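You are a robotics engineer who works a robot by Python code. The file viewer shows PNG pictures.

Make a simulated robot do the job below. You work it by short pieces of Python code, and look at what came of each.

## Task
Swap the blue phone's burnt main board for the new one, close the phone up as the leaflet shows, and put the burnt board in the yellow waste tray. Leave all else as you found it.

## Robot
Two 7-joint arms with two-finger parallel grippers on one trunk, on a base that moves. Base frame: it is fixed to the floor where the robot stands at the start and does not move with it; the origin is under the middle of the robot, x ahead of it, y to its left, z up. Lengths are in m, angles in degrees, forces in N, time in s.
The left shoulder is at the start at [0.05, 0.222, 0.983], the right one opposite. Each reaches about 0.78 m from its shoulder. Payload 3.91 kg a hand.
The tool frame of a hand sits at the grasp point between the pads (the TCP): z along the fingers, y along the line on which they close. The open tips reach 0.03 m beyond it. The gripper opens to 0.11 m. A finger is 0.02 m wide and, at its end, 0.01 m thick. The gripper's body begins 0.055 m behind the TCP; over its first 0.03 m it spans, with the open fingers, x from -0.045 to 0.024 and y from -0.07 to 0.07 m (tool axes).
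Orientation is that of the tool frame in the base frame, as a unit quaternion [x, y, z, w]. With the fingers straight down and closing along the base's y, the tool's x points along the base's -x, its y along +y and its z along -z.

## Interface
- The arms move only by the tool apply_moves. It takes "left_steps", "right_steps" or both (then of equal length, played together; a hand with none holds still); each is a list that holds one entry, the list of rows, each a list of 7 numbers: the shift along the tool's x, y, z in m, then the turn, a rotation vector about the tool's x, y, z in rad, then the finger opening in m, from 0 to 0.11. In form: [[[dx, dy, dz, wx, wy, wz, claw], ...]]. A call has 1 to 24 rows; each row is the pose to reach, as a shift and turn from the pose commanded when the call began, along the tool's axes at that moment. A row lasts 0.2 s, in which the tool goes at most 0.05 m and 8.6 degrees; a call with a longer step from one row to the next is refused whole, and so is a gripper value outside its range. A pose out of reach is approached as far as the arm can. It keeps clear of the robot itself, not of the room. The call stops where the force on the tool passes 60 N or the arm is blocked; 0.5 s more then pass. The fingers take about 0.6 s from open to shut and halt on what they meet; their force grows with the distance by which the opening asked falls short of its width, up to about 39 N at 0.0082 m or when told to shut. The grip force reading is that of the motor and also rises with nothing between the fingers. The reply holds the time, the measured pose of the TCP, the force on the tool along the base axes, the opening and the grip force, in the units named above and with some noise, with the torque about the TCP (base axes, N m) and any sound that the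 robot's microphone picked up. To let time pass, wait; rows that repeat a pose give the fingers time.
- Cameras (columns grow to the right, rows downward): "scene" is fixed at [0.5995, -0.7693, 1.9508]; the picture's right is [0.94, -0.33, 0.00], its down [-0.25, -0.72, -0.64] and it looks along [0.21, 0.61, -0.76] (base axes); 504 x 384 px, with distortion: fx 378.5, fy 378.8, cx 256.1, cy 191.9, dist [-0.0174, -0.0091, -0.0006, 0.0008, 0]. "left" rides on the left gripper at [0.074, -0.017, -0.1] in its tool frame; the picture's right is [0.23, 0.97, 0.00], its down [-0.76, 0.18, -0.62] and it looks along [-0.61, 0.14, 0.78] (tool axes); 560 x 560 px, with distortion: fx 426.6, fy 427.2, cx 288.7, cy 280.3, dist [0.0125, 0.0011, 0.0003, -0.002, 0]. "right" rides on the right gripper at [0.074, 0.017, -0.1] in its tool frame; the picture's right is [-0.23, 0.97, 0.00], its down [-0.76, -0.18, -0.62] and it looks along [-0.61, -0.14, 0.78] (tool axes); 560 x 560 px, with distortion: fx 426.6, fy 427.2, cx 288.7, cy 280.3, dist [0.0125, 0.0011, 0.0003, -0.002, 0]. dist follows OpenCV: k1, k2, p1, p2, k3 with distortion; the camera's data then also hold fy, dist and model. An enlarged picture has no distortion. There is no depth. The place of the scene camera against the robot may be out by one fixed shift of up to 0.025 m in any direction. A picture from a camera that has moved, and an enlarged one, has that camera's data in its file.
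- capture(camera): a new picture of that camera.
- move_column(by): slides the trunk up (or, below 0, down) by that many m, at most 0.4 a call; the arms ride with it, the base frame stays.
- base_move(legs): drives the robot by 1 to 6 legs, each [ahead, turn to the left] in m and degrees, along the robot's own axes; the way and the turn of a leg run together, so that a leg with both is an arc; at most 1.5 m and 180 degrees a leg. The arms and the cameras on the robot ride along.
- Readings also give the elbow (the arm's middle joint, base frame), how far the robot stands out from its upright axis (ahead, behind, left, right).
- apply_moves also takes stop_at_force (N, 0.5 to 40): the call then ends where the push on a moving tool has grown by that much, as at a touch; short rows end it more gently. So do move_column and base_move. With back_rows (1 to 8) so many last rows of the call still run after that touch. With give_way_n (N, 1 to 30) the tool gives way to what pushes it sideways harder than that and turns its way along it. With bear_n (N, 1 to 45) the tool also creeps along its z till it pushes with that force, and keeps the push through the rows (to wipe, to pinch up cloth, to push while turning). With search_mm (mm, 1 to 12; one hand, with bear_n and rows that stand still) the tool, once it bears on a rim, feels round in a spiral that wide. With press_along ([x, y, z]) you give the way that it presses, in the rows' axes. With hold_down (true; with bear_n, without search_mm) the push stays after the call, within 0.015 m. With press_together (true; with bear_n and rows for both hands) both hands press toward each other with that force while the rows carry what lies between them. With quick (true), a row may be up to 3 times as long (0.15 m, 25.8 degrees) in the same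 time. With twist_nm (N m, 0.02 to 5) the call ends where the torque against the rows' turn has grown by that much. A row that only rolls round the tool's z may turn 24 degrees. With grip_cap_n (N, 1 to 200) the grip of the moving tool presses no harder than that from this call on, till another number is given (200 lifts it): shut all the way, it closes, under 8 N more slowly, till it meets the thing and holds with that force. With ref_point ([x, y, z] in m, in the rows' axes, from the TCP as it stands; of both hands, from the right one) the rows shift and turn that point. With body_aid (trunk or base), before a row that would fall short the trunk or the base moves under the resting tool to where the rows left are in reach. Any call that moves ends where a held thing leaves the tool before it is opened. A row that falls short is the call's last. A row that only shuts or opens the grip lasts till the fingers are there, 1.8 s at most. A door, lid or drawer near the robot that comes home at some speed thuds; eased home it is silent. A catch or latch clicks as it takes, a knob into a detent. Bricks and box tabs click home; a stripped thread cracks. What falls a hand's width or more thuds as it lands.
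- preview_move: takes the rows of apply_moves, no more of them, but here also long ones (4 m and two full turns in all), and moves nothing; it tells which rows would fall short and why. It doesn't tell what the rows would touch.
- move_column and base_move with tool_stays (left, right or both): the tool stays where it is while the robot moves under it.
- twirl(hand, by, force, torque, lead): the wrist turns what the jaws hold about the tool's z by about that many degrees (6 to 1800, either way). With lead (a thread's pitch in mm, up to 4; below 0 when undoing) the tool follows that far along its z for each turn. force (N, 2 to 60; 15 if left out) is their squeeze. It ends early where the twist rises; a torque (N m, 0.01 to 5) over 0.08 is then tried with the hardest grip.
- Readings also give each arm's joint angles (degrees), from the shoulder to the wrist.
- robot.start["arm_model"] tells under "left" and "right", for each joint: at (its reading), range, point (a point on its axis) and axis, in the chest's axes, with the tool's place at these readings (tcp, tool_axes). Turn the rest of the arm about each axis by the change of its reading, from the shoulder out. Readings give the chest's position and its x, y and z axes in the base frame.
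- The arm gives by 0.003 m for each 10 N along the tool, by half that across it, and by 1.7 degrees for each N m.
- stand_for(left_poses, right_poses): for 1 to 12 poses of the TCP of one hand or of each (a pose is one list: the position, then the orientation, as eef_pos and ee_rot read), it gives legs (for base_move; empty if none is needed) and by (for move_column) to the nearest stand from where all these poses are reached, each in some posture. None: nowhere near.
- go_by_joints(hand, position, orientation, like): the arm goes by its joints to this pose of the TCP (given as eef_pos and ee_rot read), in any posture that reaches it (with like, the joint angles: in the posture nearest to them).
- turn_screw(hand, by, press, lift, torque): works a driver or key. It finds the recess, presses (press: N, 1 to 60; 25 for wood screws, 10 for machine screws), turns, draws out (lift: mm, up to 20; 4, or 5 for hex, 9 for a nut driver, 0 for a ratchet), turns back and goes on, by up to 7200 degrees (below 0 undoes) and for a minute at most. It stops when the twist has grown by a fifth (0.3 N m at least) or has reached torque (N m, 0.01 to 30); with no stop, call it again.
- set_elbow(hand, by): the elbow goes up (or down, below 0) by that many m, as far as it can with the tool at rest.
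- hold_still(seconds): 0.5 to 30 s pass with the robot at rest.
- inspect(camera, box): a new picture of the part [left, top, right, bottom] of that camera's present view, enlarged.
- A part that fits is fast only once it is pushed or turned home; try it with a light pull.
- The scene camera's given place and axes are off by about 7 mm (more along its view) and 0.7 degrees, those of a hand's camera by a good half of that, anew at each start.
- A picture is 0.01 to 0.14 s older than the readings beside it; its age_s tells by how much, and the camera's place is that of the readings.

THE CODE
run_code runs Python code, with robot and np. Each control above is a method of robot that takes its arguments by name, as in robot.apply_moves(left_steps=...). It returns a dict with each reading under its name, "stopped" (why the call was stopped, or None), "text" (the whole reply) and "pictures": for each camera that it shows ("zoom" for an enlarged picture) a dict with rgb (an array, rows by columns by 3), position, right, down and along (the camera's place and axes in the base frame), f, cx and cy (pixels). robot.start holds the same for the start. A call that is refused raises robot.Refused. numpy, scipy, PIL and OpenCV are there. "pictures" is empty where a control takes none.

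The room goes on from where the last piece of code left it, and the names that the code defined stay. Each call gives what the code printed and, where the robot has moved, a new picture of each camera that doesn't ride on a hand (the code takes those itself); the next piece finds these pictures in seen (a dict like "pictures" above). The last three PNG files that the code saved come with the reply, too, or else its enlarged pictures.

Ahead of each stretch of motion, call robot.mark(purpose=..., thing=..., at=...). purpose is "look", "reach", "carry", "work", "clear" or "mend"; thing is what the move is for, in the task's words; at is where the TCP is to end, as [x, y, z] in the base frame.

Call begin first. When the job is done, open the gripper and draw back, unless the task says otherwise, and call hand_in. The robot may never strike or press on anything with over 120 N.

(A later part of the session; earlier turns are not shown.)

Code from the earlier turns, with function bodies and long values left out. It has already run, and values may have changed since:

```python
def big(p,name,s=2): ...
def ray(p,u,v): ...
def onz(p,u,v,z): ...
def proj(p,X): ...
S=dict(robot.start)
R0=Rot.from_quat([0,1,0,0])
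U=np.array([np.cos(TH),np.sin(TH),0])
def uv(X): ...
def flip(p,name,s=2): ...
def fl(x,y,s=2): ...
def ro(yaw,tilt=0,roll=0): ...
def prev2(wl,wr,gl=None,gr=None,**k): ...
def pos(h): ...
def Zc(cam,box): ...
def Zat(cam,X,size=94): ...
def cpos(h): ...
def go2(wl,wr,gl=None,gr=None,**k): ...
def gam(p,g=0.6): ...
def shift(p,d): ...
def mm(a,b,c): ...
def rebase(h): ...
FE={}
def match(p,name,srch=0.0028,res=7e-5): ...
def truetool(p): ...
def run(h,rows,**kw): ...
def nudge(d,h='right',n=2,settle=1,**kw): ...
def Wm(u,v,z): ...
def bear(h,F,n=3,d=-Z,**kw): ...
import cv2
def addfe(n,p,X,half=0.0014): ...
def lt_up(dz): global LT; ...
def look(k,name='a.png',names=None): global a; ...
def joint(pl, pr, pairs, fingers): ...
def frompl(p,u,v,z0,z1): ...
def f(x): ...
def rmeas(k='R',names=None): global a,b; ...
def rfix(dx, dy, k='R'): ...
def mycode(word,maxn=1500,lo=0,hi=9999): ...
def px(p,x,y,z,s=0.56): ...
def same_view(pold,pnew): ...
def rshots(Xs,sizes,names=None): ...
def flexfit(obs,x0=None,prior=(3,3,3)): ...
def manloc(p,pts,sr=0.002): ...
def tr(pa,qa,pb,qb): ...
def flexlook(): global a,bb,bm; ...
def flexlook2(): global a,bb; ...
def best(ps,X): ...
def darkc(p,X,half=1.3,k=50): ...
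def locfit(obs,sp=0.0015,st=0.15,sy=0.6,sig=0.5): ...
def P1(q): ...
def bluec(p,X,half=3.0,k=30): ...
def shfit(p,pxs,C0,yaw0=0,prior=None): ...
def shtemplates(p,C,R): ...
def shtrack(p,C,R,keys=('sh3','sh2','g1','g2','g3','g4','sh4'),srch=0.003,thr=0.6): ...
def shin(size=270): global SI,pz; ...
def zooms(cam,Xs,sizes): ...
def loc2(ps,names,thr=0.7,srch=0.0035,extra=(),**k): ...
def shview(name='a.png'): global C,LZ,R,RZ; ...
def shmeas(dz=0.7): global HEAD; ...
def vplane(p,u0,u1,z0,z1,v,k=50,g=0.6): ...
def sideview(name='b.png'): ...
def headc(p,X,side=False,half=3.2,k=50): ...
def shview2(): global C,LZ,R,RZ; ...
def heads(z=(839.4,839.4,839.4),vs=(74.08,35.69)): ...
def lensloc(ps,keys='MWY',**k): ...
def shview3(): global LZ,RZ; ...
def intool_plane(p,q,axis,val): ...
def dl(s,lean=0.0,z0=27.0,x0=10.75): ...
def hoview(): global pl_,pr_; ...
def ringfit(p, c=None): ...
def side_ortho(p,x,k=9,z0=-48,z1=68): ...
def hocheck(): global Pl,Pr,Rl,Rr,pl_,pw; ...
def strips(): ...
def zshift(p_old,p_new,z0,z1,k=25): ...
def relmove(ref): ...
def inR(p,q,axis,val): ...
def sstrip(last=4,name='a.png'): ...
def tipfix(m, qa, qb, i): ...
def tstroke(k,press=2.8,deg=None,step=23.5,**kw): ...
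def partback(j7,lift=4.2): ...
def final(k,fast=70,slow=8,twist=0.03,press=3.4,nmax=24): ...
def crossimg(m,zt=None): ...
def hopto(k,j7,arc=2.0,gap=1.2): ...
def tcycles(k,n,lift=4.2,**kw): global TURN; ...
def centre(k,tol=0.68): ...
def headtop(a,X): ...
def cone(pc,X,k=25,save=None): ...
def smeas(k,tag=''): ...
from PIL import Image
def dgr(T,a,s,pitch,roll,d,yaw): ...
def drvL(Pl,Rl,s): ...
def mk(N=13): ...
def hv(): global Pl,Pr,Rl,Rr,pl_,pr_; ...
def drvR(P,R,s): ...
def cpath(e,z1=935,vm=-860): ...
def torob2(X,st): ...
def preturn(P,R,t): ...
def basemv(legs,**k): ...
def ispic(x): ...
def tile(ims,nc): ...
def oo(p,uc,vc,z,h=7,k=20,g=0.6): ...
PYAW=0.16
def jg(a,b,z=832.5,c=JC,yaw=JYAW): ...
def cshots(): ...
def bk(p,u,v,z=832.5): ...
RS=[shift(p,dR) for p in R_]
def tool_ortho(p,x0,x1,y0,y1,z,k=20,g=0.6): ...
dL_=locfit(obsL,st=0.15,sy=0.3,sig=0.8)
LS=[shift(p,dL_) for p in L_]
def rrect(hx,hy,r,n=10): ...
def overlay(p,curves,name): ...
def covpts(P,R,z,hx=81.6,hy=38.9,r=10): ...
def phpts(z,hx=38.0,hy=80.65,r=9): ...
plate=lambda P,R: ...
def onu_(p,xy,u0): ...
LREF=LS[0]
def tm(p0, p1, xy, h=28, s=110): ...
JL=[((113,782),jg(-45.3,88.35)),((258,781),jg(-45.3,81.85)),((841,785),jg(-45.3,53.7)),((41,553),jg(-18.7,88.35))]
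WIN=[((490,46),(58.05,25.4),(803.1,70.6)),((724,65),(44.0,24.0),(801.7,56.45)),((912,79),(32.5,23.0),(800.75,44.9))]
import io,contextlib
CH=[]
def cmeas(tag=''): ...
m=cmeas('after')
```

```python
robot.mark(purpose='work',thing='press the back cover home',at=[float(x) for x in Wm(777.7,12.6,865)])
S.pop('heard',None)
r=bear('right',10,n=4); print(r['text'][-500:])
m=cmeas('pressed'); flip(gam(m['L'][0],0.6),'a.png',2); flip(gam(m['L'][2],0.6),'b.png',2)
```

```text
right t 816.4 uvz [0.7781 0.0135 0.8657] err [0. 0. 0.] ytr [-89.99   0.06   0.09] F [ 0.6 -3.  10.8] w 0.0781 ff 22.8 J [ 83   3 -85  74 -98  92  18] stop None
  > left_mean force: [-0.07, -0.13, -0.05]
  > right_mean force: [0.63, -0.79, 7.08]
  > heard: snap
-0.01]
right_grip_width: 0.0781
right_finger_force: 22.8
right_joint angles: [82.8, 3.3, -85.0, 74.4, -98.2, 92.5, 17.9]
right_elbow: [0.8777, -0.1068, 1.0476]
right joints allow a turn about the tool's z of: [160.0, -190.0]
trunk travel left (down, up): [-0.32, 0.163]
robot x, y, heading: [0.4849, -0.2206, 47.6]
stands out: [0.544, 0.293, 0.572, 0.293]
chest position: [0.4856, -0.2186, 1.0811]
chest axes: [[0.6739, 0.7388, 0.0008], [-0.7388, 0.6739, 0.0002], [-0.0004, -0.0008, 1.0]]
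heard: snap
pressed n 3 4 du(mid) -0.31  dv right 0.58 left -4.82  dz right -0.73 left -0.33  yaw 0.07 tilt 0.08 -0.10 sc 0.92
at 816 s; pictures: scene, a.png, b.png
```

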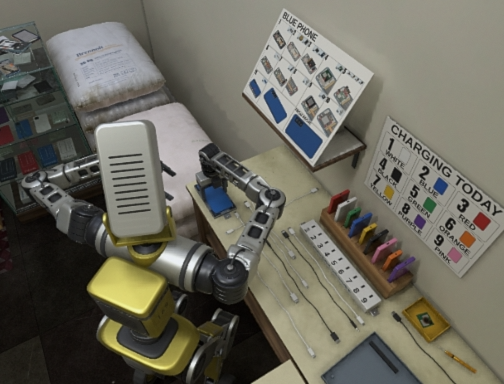

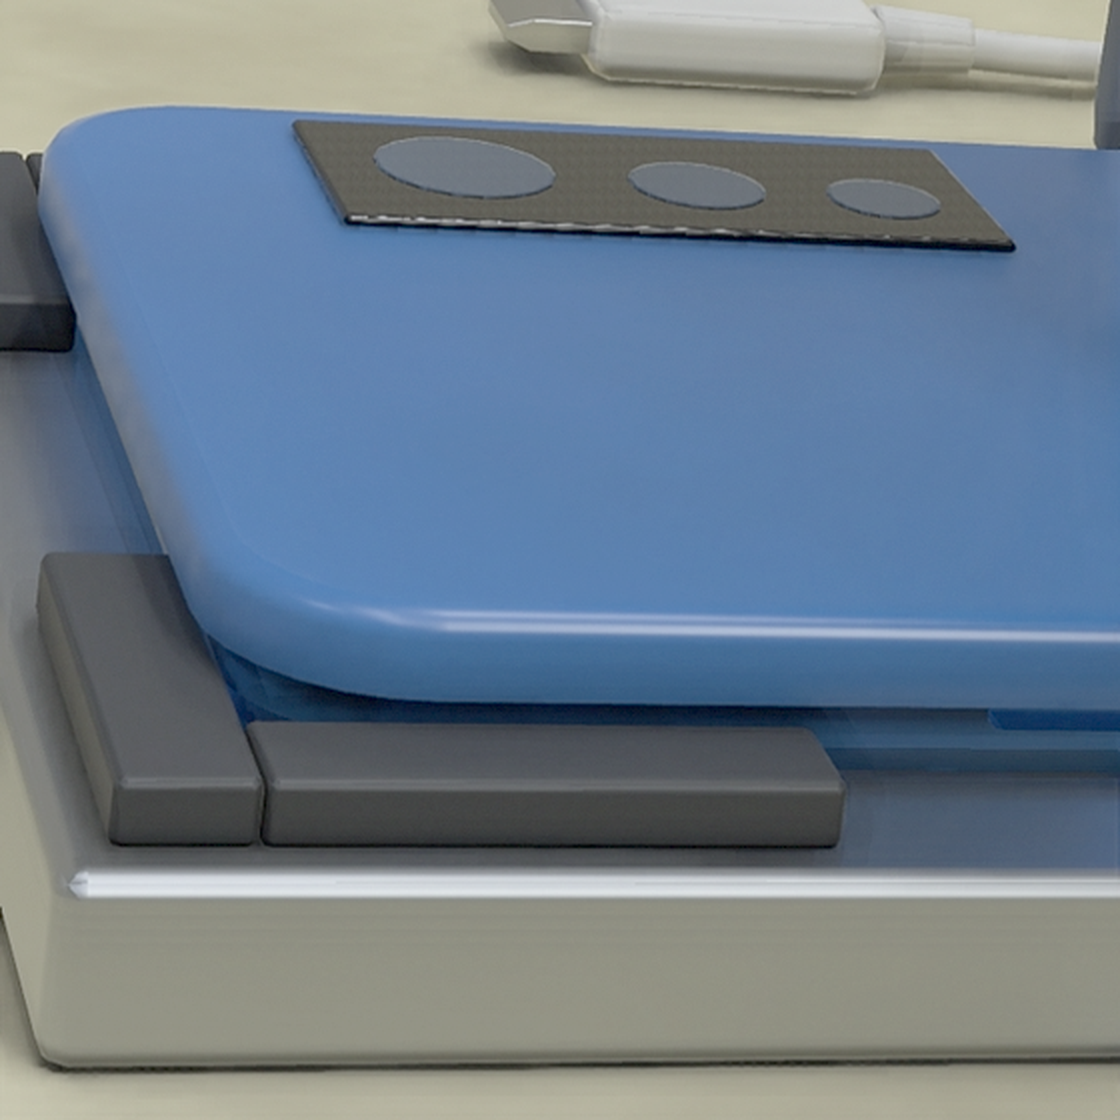

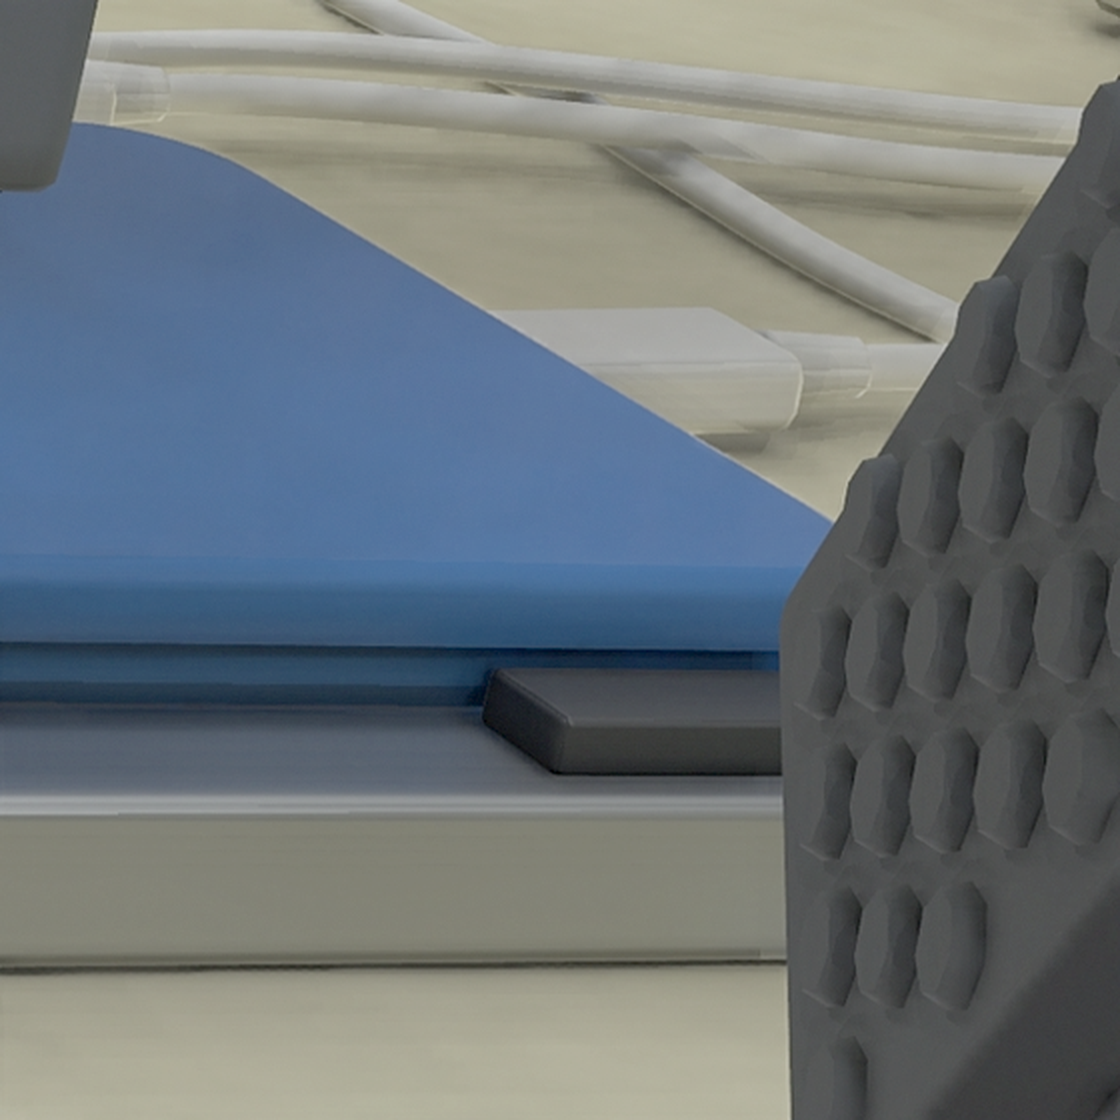

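```python
def side(tag):
    z=Zat('left',Wm(739,50,833),94); return z
s0=side('pressed'); 
r=nudge(mm(0,0.3,4.5),n=3,settle=2)
s1=side('pull')
def crop(p,X,w=260,h=90,k=2):
    q=proj(p,X); x=int(q[0]); y=int(q[1]); a=gam(p,0.5)['rgb'][max(y-h,0):y+h,max(x-w,0):x+w][::-1,::-1]; return Image.fromarray(np.ascontiguousarray(a)).resize((a.shape[1]*k,a.shape[0]*k),Image.BICUBIC)
Xs_=Wm(739,52,833)
tile([crop(s0,Xs_),crop(s1,Xs_)],1).save('a.png')
m=cmeas('pull'); tile([crop(s0,Xs_),crop(s1,Xs_)],1).save('a.png'); print(S.get('right_mean force'))
```

```text
right t 817.5 uvz [0.7781 0.0135 0.8658] err [-0.  -0.3 -4.4] ytr [-89.99   0.09   0.05] F [ 0.2 -0.4  3.1] w 0.0781 ff 23.4 J [ 83   3 -85  74 -98  93  18] stop None
  > left_mean force: [0.43, 0.2, -0.07]
  > right_mean force: [0.65, -0.73, 2.33]
  M [0.06, 0.07, 0.01]
pull n 3 4 du(mid) -0.32  dv right 0.62 left 0.36  dz right -0.73 left -0.36  yaw 0.06 tilt 0.04 -0.13 sc 0.92
[0.65, -0.73, 2.33]
at 818 s; pictures: scene, a.png
```

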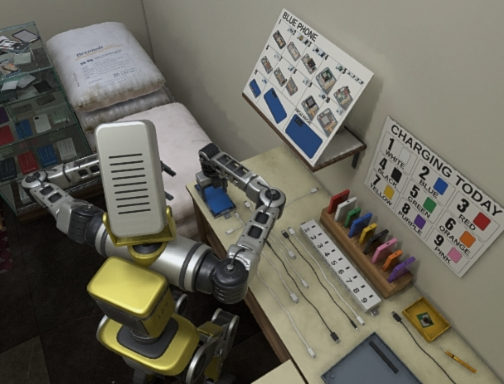

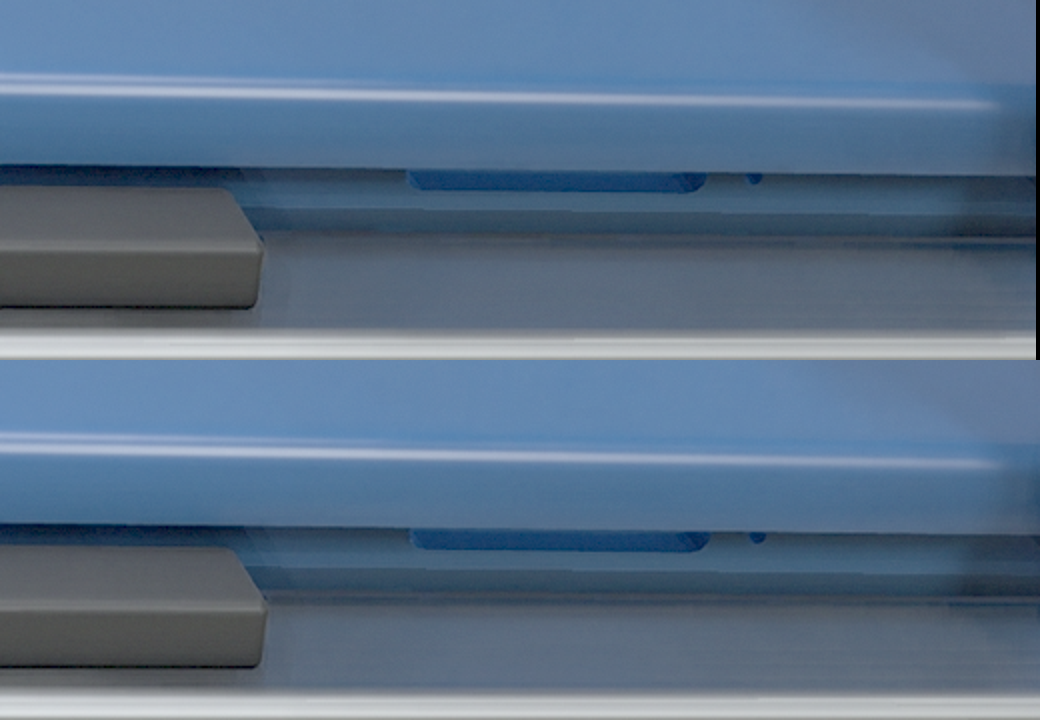

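```python
r=nudge(mm(0,0,3.2),n=3,settle=2)
s2=side('pull'); m=cmeas('pull'); tile([crop(s0,Xs_),crop(s2,Xs_)],1).save('a.png'); print(S.get('right_mean force'))
```

```text
right t 818.6 uvz [0.7776 0.0141 0.8671] err [-0.5  0.3 -6.3] ytr [-90.     0.26   0.17] F [-0.2  0.1 -2.2] w 0.0781 ff 22.9 J [ 83   3 -85  75 -98  93  18] stop None
  > left_mean force: [0.03, 0.24, -0.25]
  > right_mean force: [-0.26, -0.62, -1.67]
  M [0.0, -0.02, 0.0]
pull n 3 4 du(mid) -0.26  dv right 0.49 left -5.46  dz right 0.79 left 1.28  yaw 0.06 tilt 0.17 -0.28 sc 0.92
[-0.26, -0.62, -1.67]
at 819 s; pictures: scene, a.png
```

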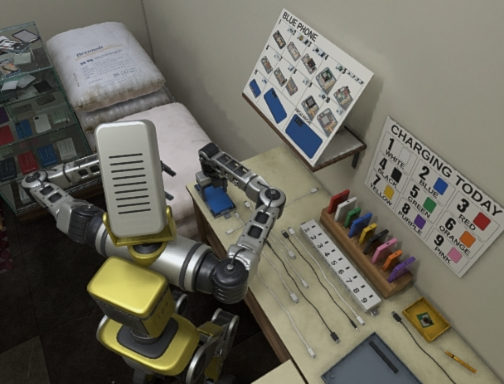

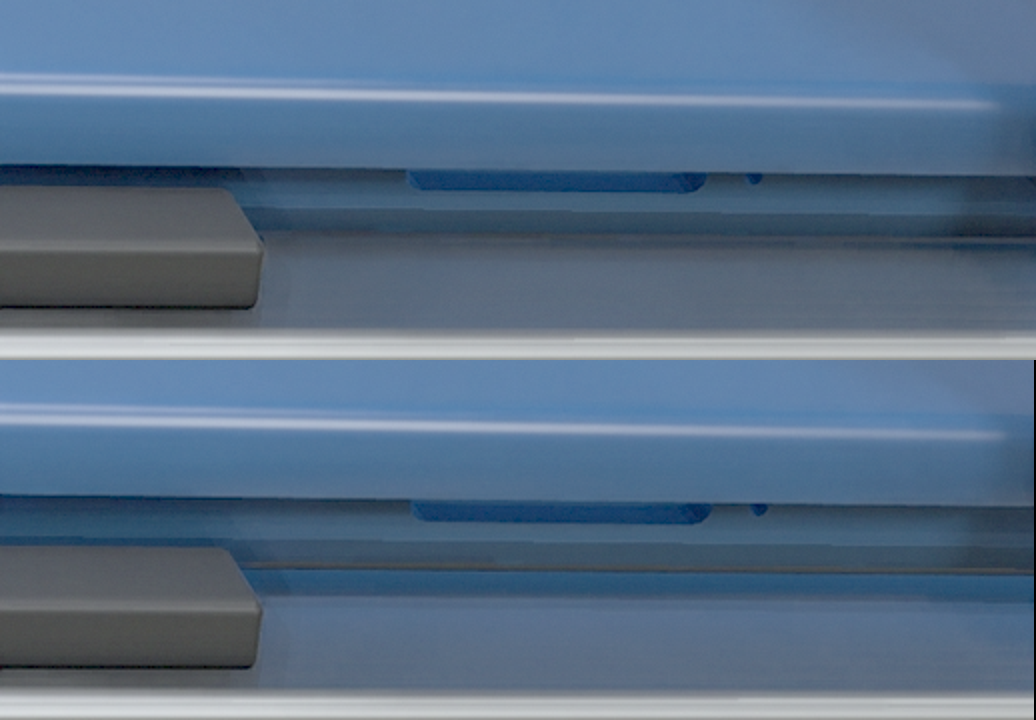

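```python
r=nudge(mm(0,0,-4.0),n=3,settle=2)
s3=side('down'); m=cmeas('down'); tile([crop(s0,Xs_),crop(s3,Xs_)],1).save('a.png'); print(S.get('right_mean force'))
```

```text
right t 819.7 uvz [0.7785 0.0131 0.8652] err [ 0.4 -0.7 -4.2] ytr [-89.98   0.09   0.13] F [ 0.2 -1.8  4.1] w 0.0781 ff 22.5 J [ 83   3 -85  74 -98  92  18] stop None
  > left_mean force: [0.37, 0.14, -0.01]
  > right_mean force: [0.49, -0.34, 3.89]
  M [0.01, 0.03, -0.03]
down n 3 4 du(mid) -0.26  dv right 0.66 left -4.75  dz right -0.71 left -0.32  yaw 0.08 tilt 0.12 -0.10 sc 0.92
[0.49, -0.34, 3.89]
at 820 s; pictures: scene, a.png
```

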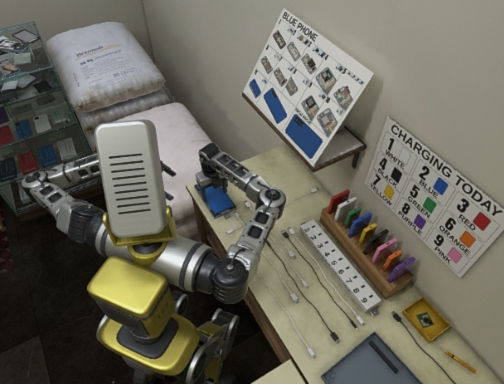

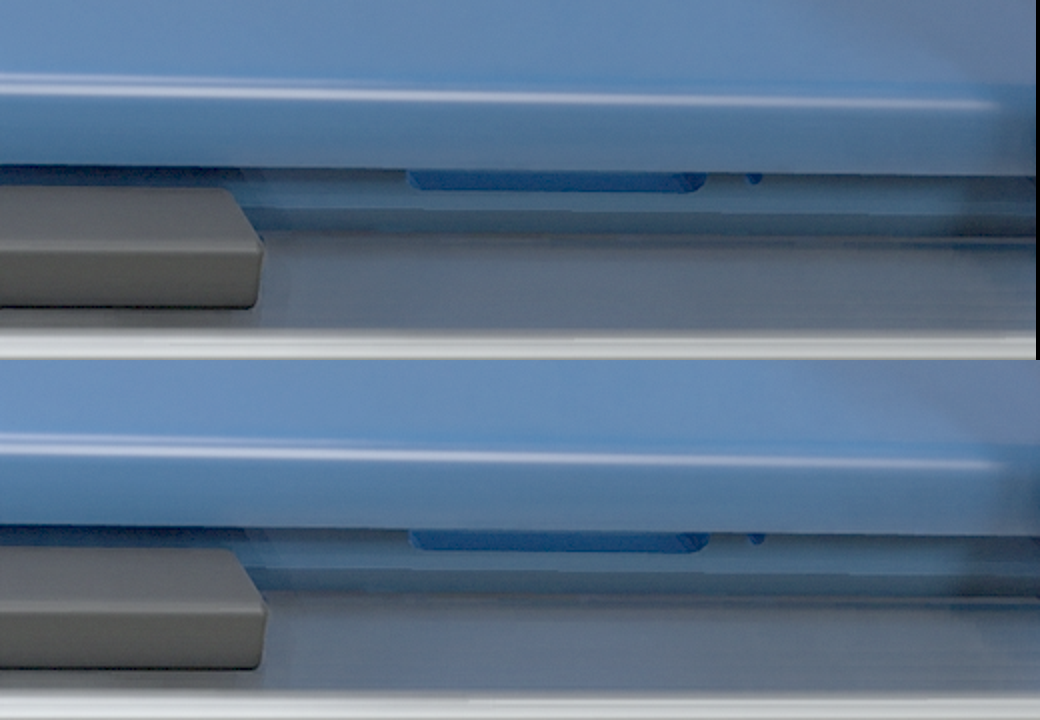

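```python
PE=Wm(770,-170,1000)
robot.mark(purpose='clear',thing='blue phone',at=[float(x) for x in PE])
r=run('right',[[0,0,-0.001,0,0,0,0.080],[0,0,-0.0018,0,0,0,0.088],[0,0,-0.005,0,0,0,0.096]],grip_cap_n=200)
print(S['right_grip_width'])
assert S['right_grip_width']>0.088
rebase('right'); rebase('left'); c=cpos('right')
wr=[(c+mm(0,0,35),None,0.018),(c+mm(0,-45,95),ro(-95)),(PE,ro(-110))]
wl=[(cpos('left')+mm(-25,15,55),ro(-27,30))]
pv=prev2(wl,wr,gr=0.11)
if 'every row is in reach' in pv['text']:
    go2(wl,wr,gr=0.11)
    zf=Zat('left',Wm(777,15,837),280); flip(gam(zf,0.7),'a.png',2)
    zs_=Zat('scene',Wm(777,12,837),84); big(gam(zs_,0.8),'b.png')
```

```text
right t 821.7 uvz [0.7771 0.0128 0.8697] err [-0.9 -1.  -4.7] ytr [-89.93   0.08   0.06] F [-0.3  0.2  0.6] w 0.0958 ff 0.1 J [ 83   3 -85  75 -98  93  18] stop None
  M [0.02, 0.0, 0.0]
0.0958
8 every row is in reach
left t 823.8 uvz [0.6073 0.1168 0.9569] err [ 0.3 -0.8  0.9] ytr [-26.86  30.16  -0.03] F [ 0.8  0.2 -0.3] w 0.1079 ff 0.0 J [ 59  74 -46 124  99 -77 -17] stop None
right t 823.8 uvz [ 0.7693 -0.1696  1.0002] err [-0.7  0.4  0.2] ytr [-109.76   -0.11    0.17] F [ 0.9  0.3 -0.2] w 0.1087 ff 0.1 J [ 99  34 -78 118 -75 102  53] stop None
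at 824 s; pictures: scene, a.png, b.png
```

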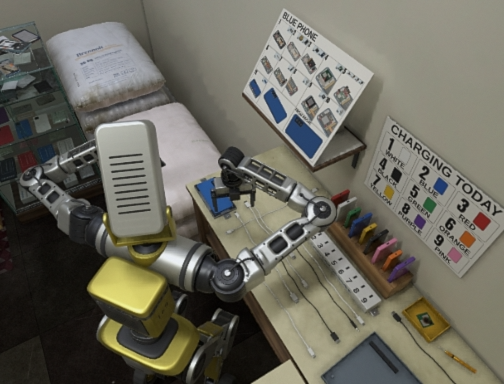

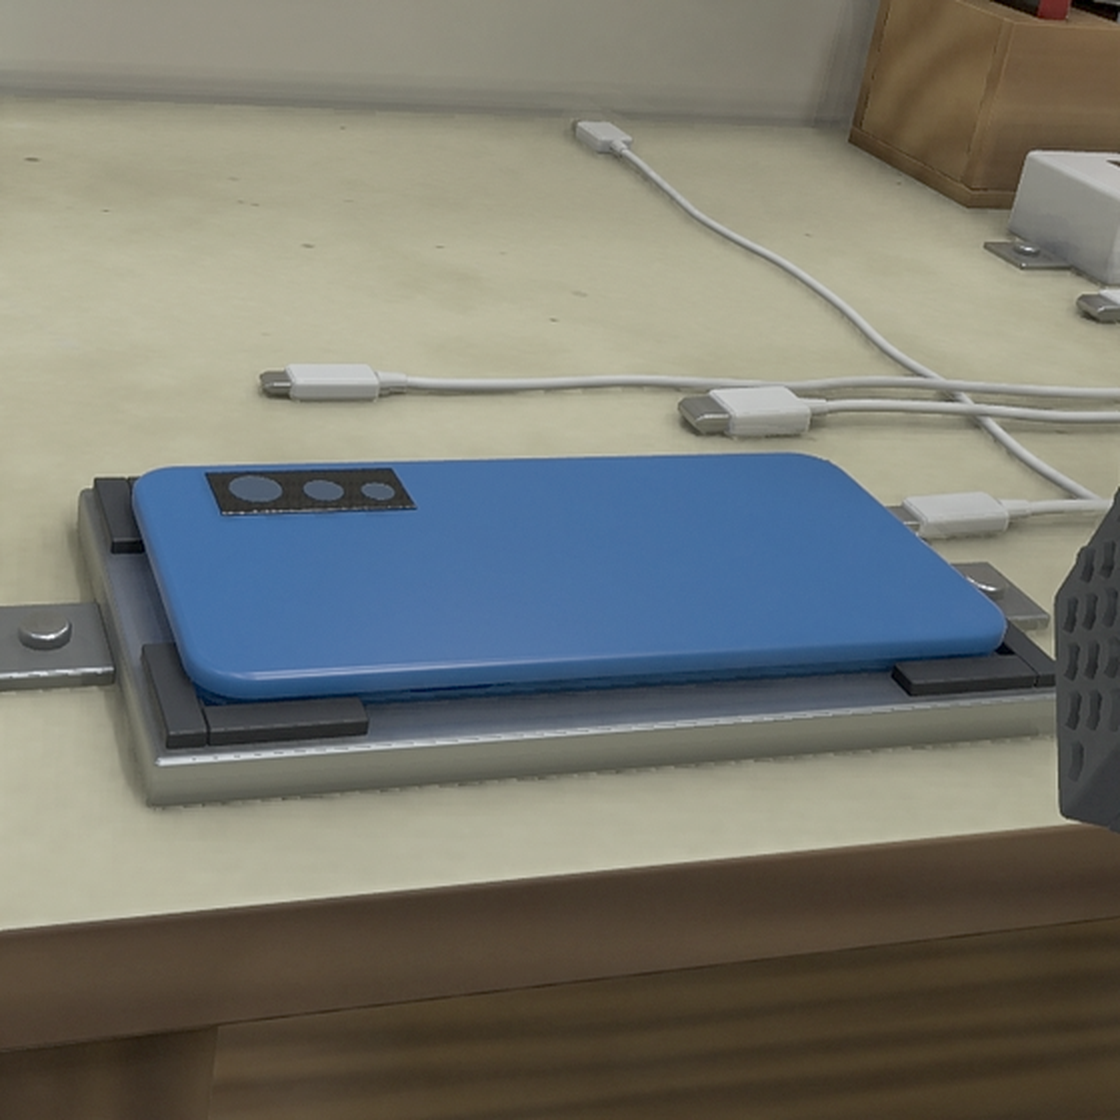

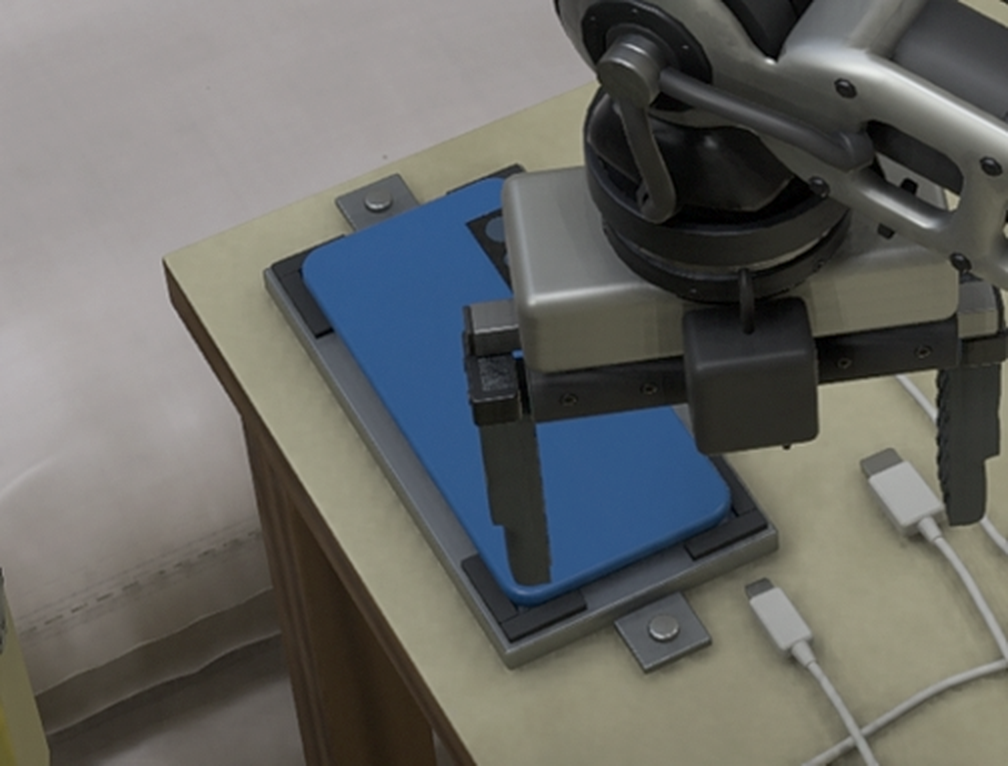

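```python
st=robot.start['pictures']['scene']['rgb']; nw=robot.capture(camera='scene')['pictures']['scene']['rgb']
def cr(a): return Image.fromarray(np.ascontiguousarray(a[130:384,170:504])).resize((668,508),Image.BICUBIC)
tile([cr(st),cr(nw)],2).save('a.png')
zt=Zc('scene',[310,270,460,384]); big(gam(zt,0.8),'b.png')
zt2=Zc('scene',[384,290,504,384]); big(gam(zt2,0.8),'c.png')
print(S['left_grip_width'],S['right_grip_width'],uv(pos('left')),uv(pos('right')))
```

```text
0.1079 0.1087 [0.6073 0.1168 0.9569] [ 0.7693 -0.1696  1.0002]
at 824 s; pictures: a.png, b.png, c.png
```

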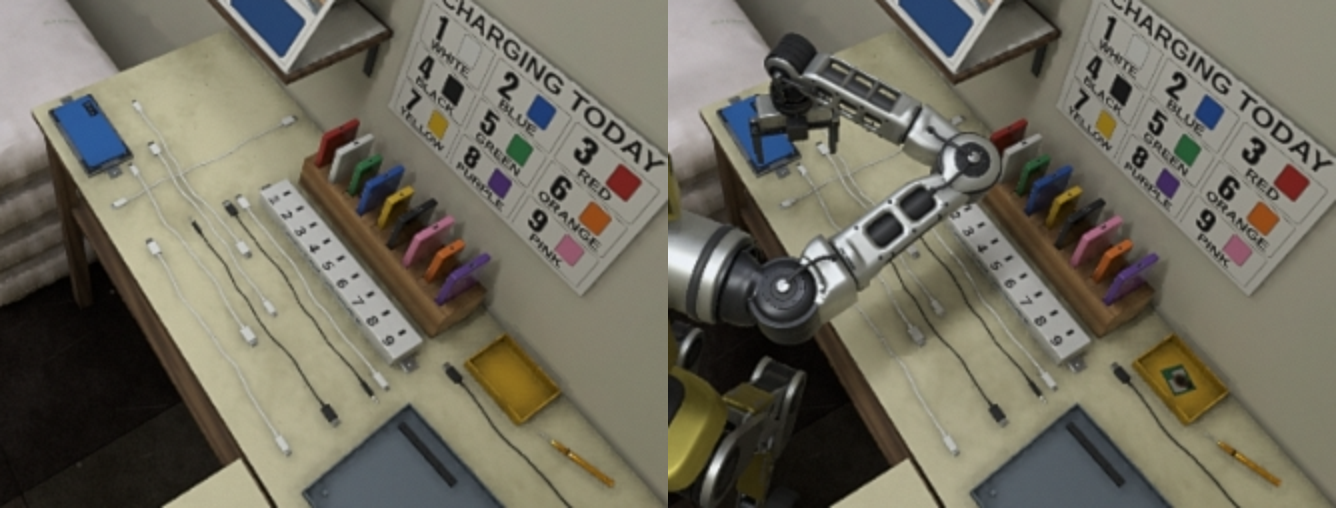

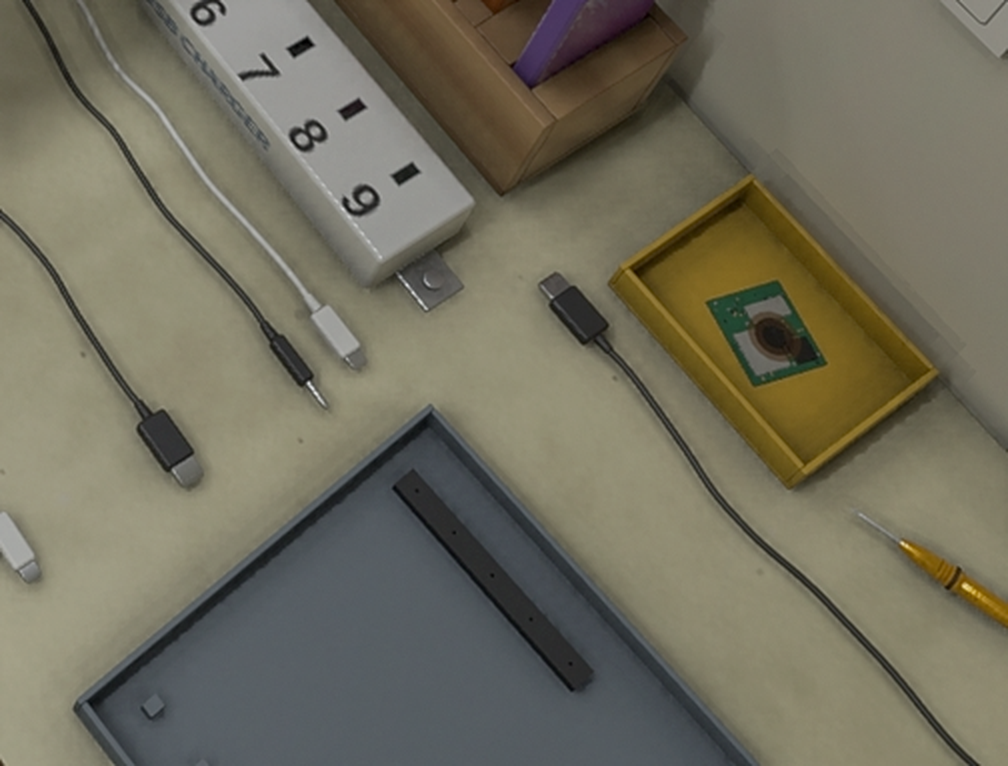

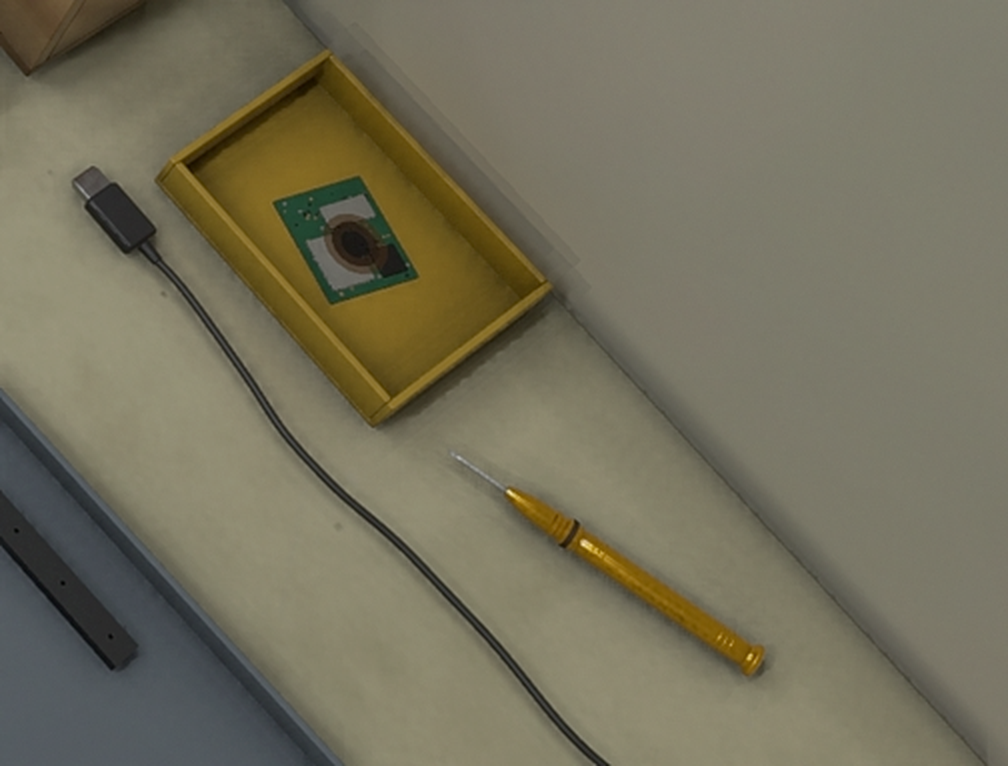

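Request:
hand_in()

```text
Handed in.
```

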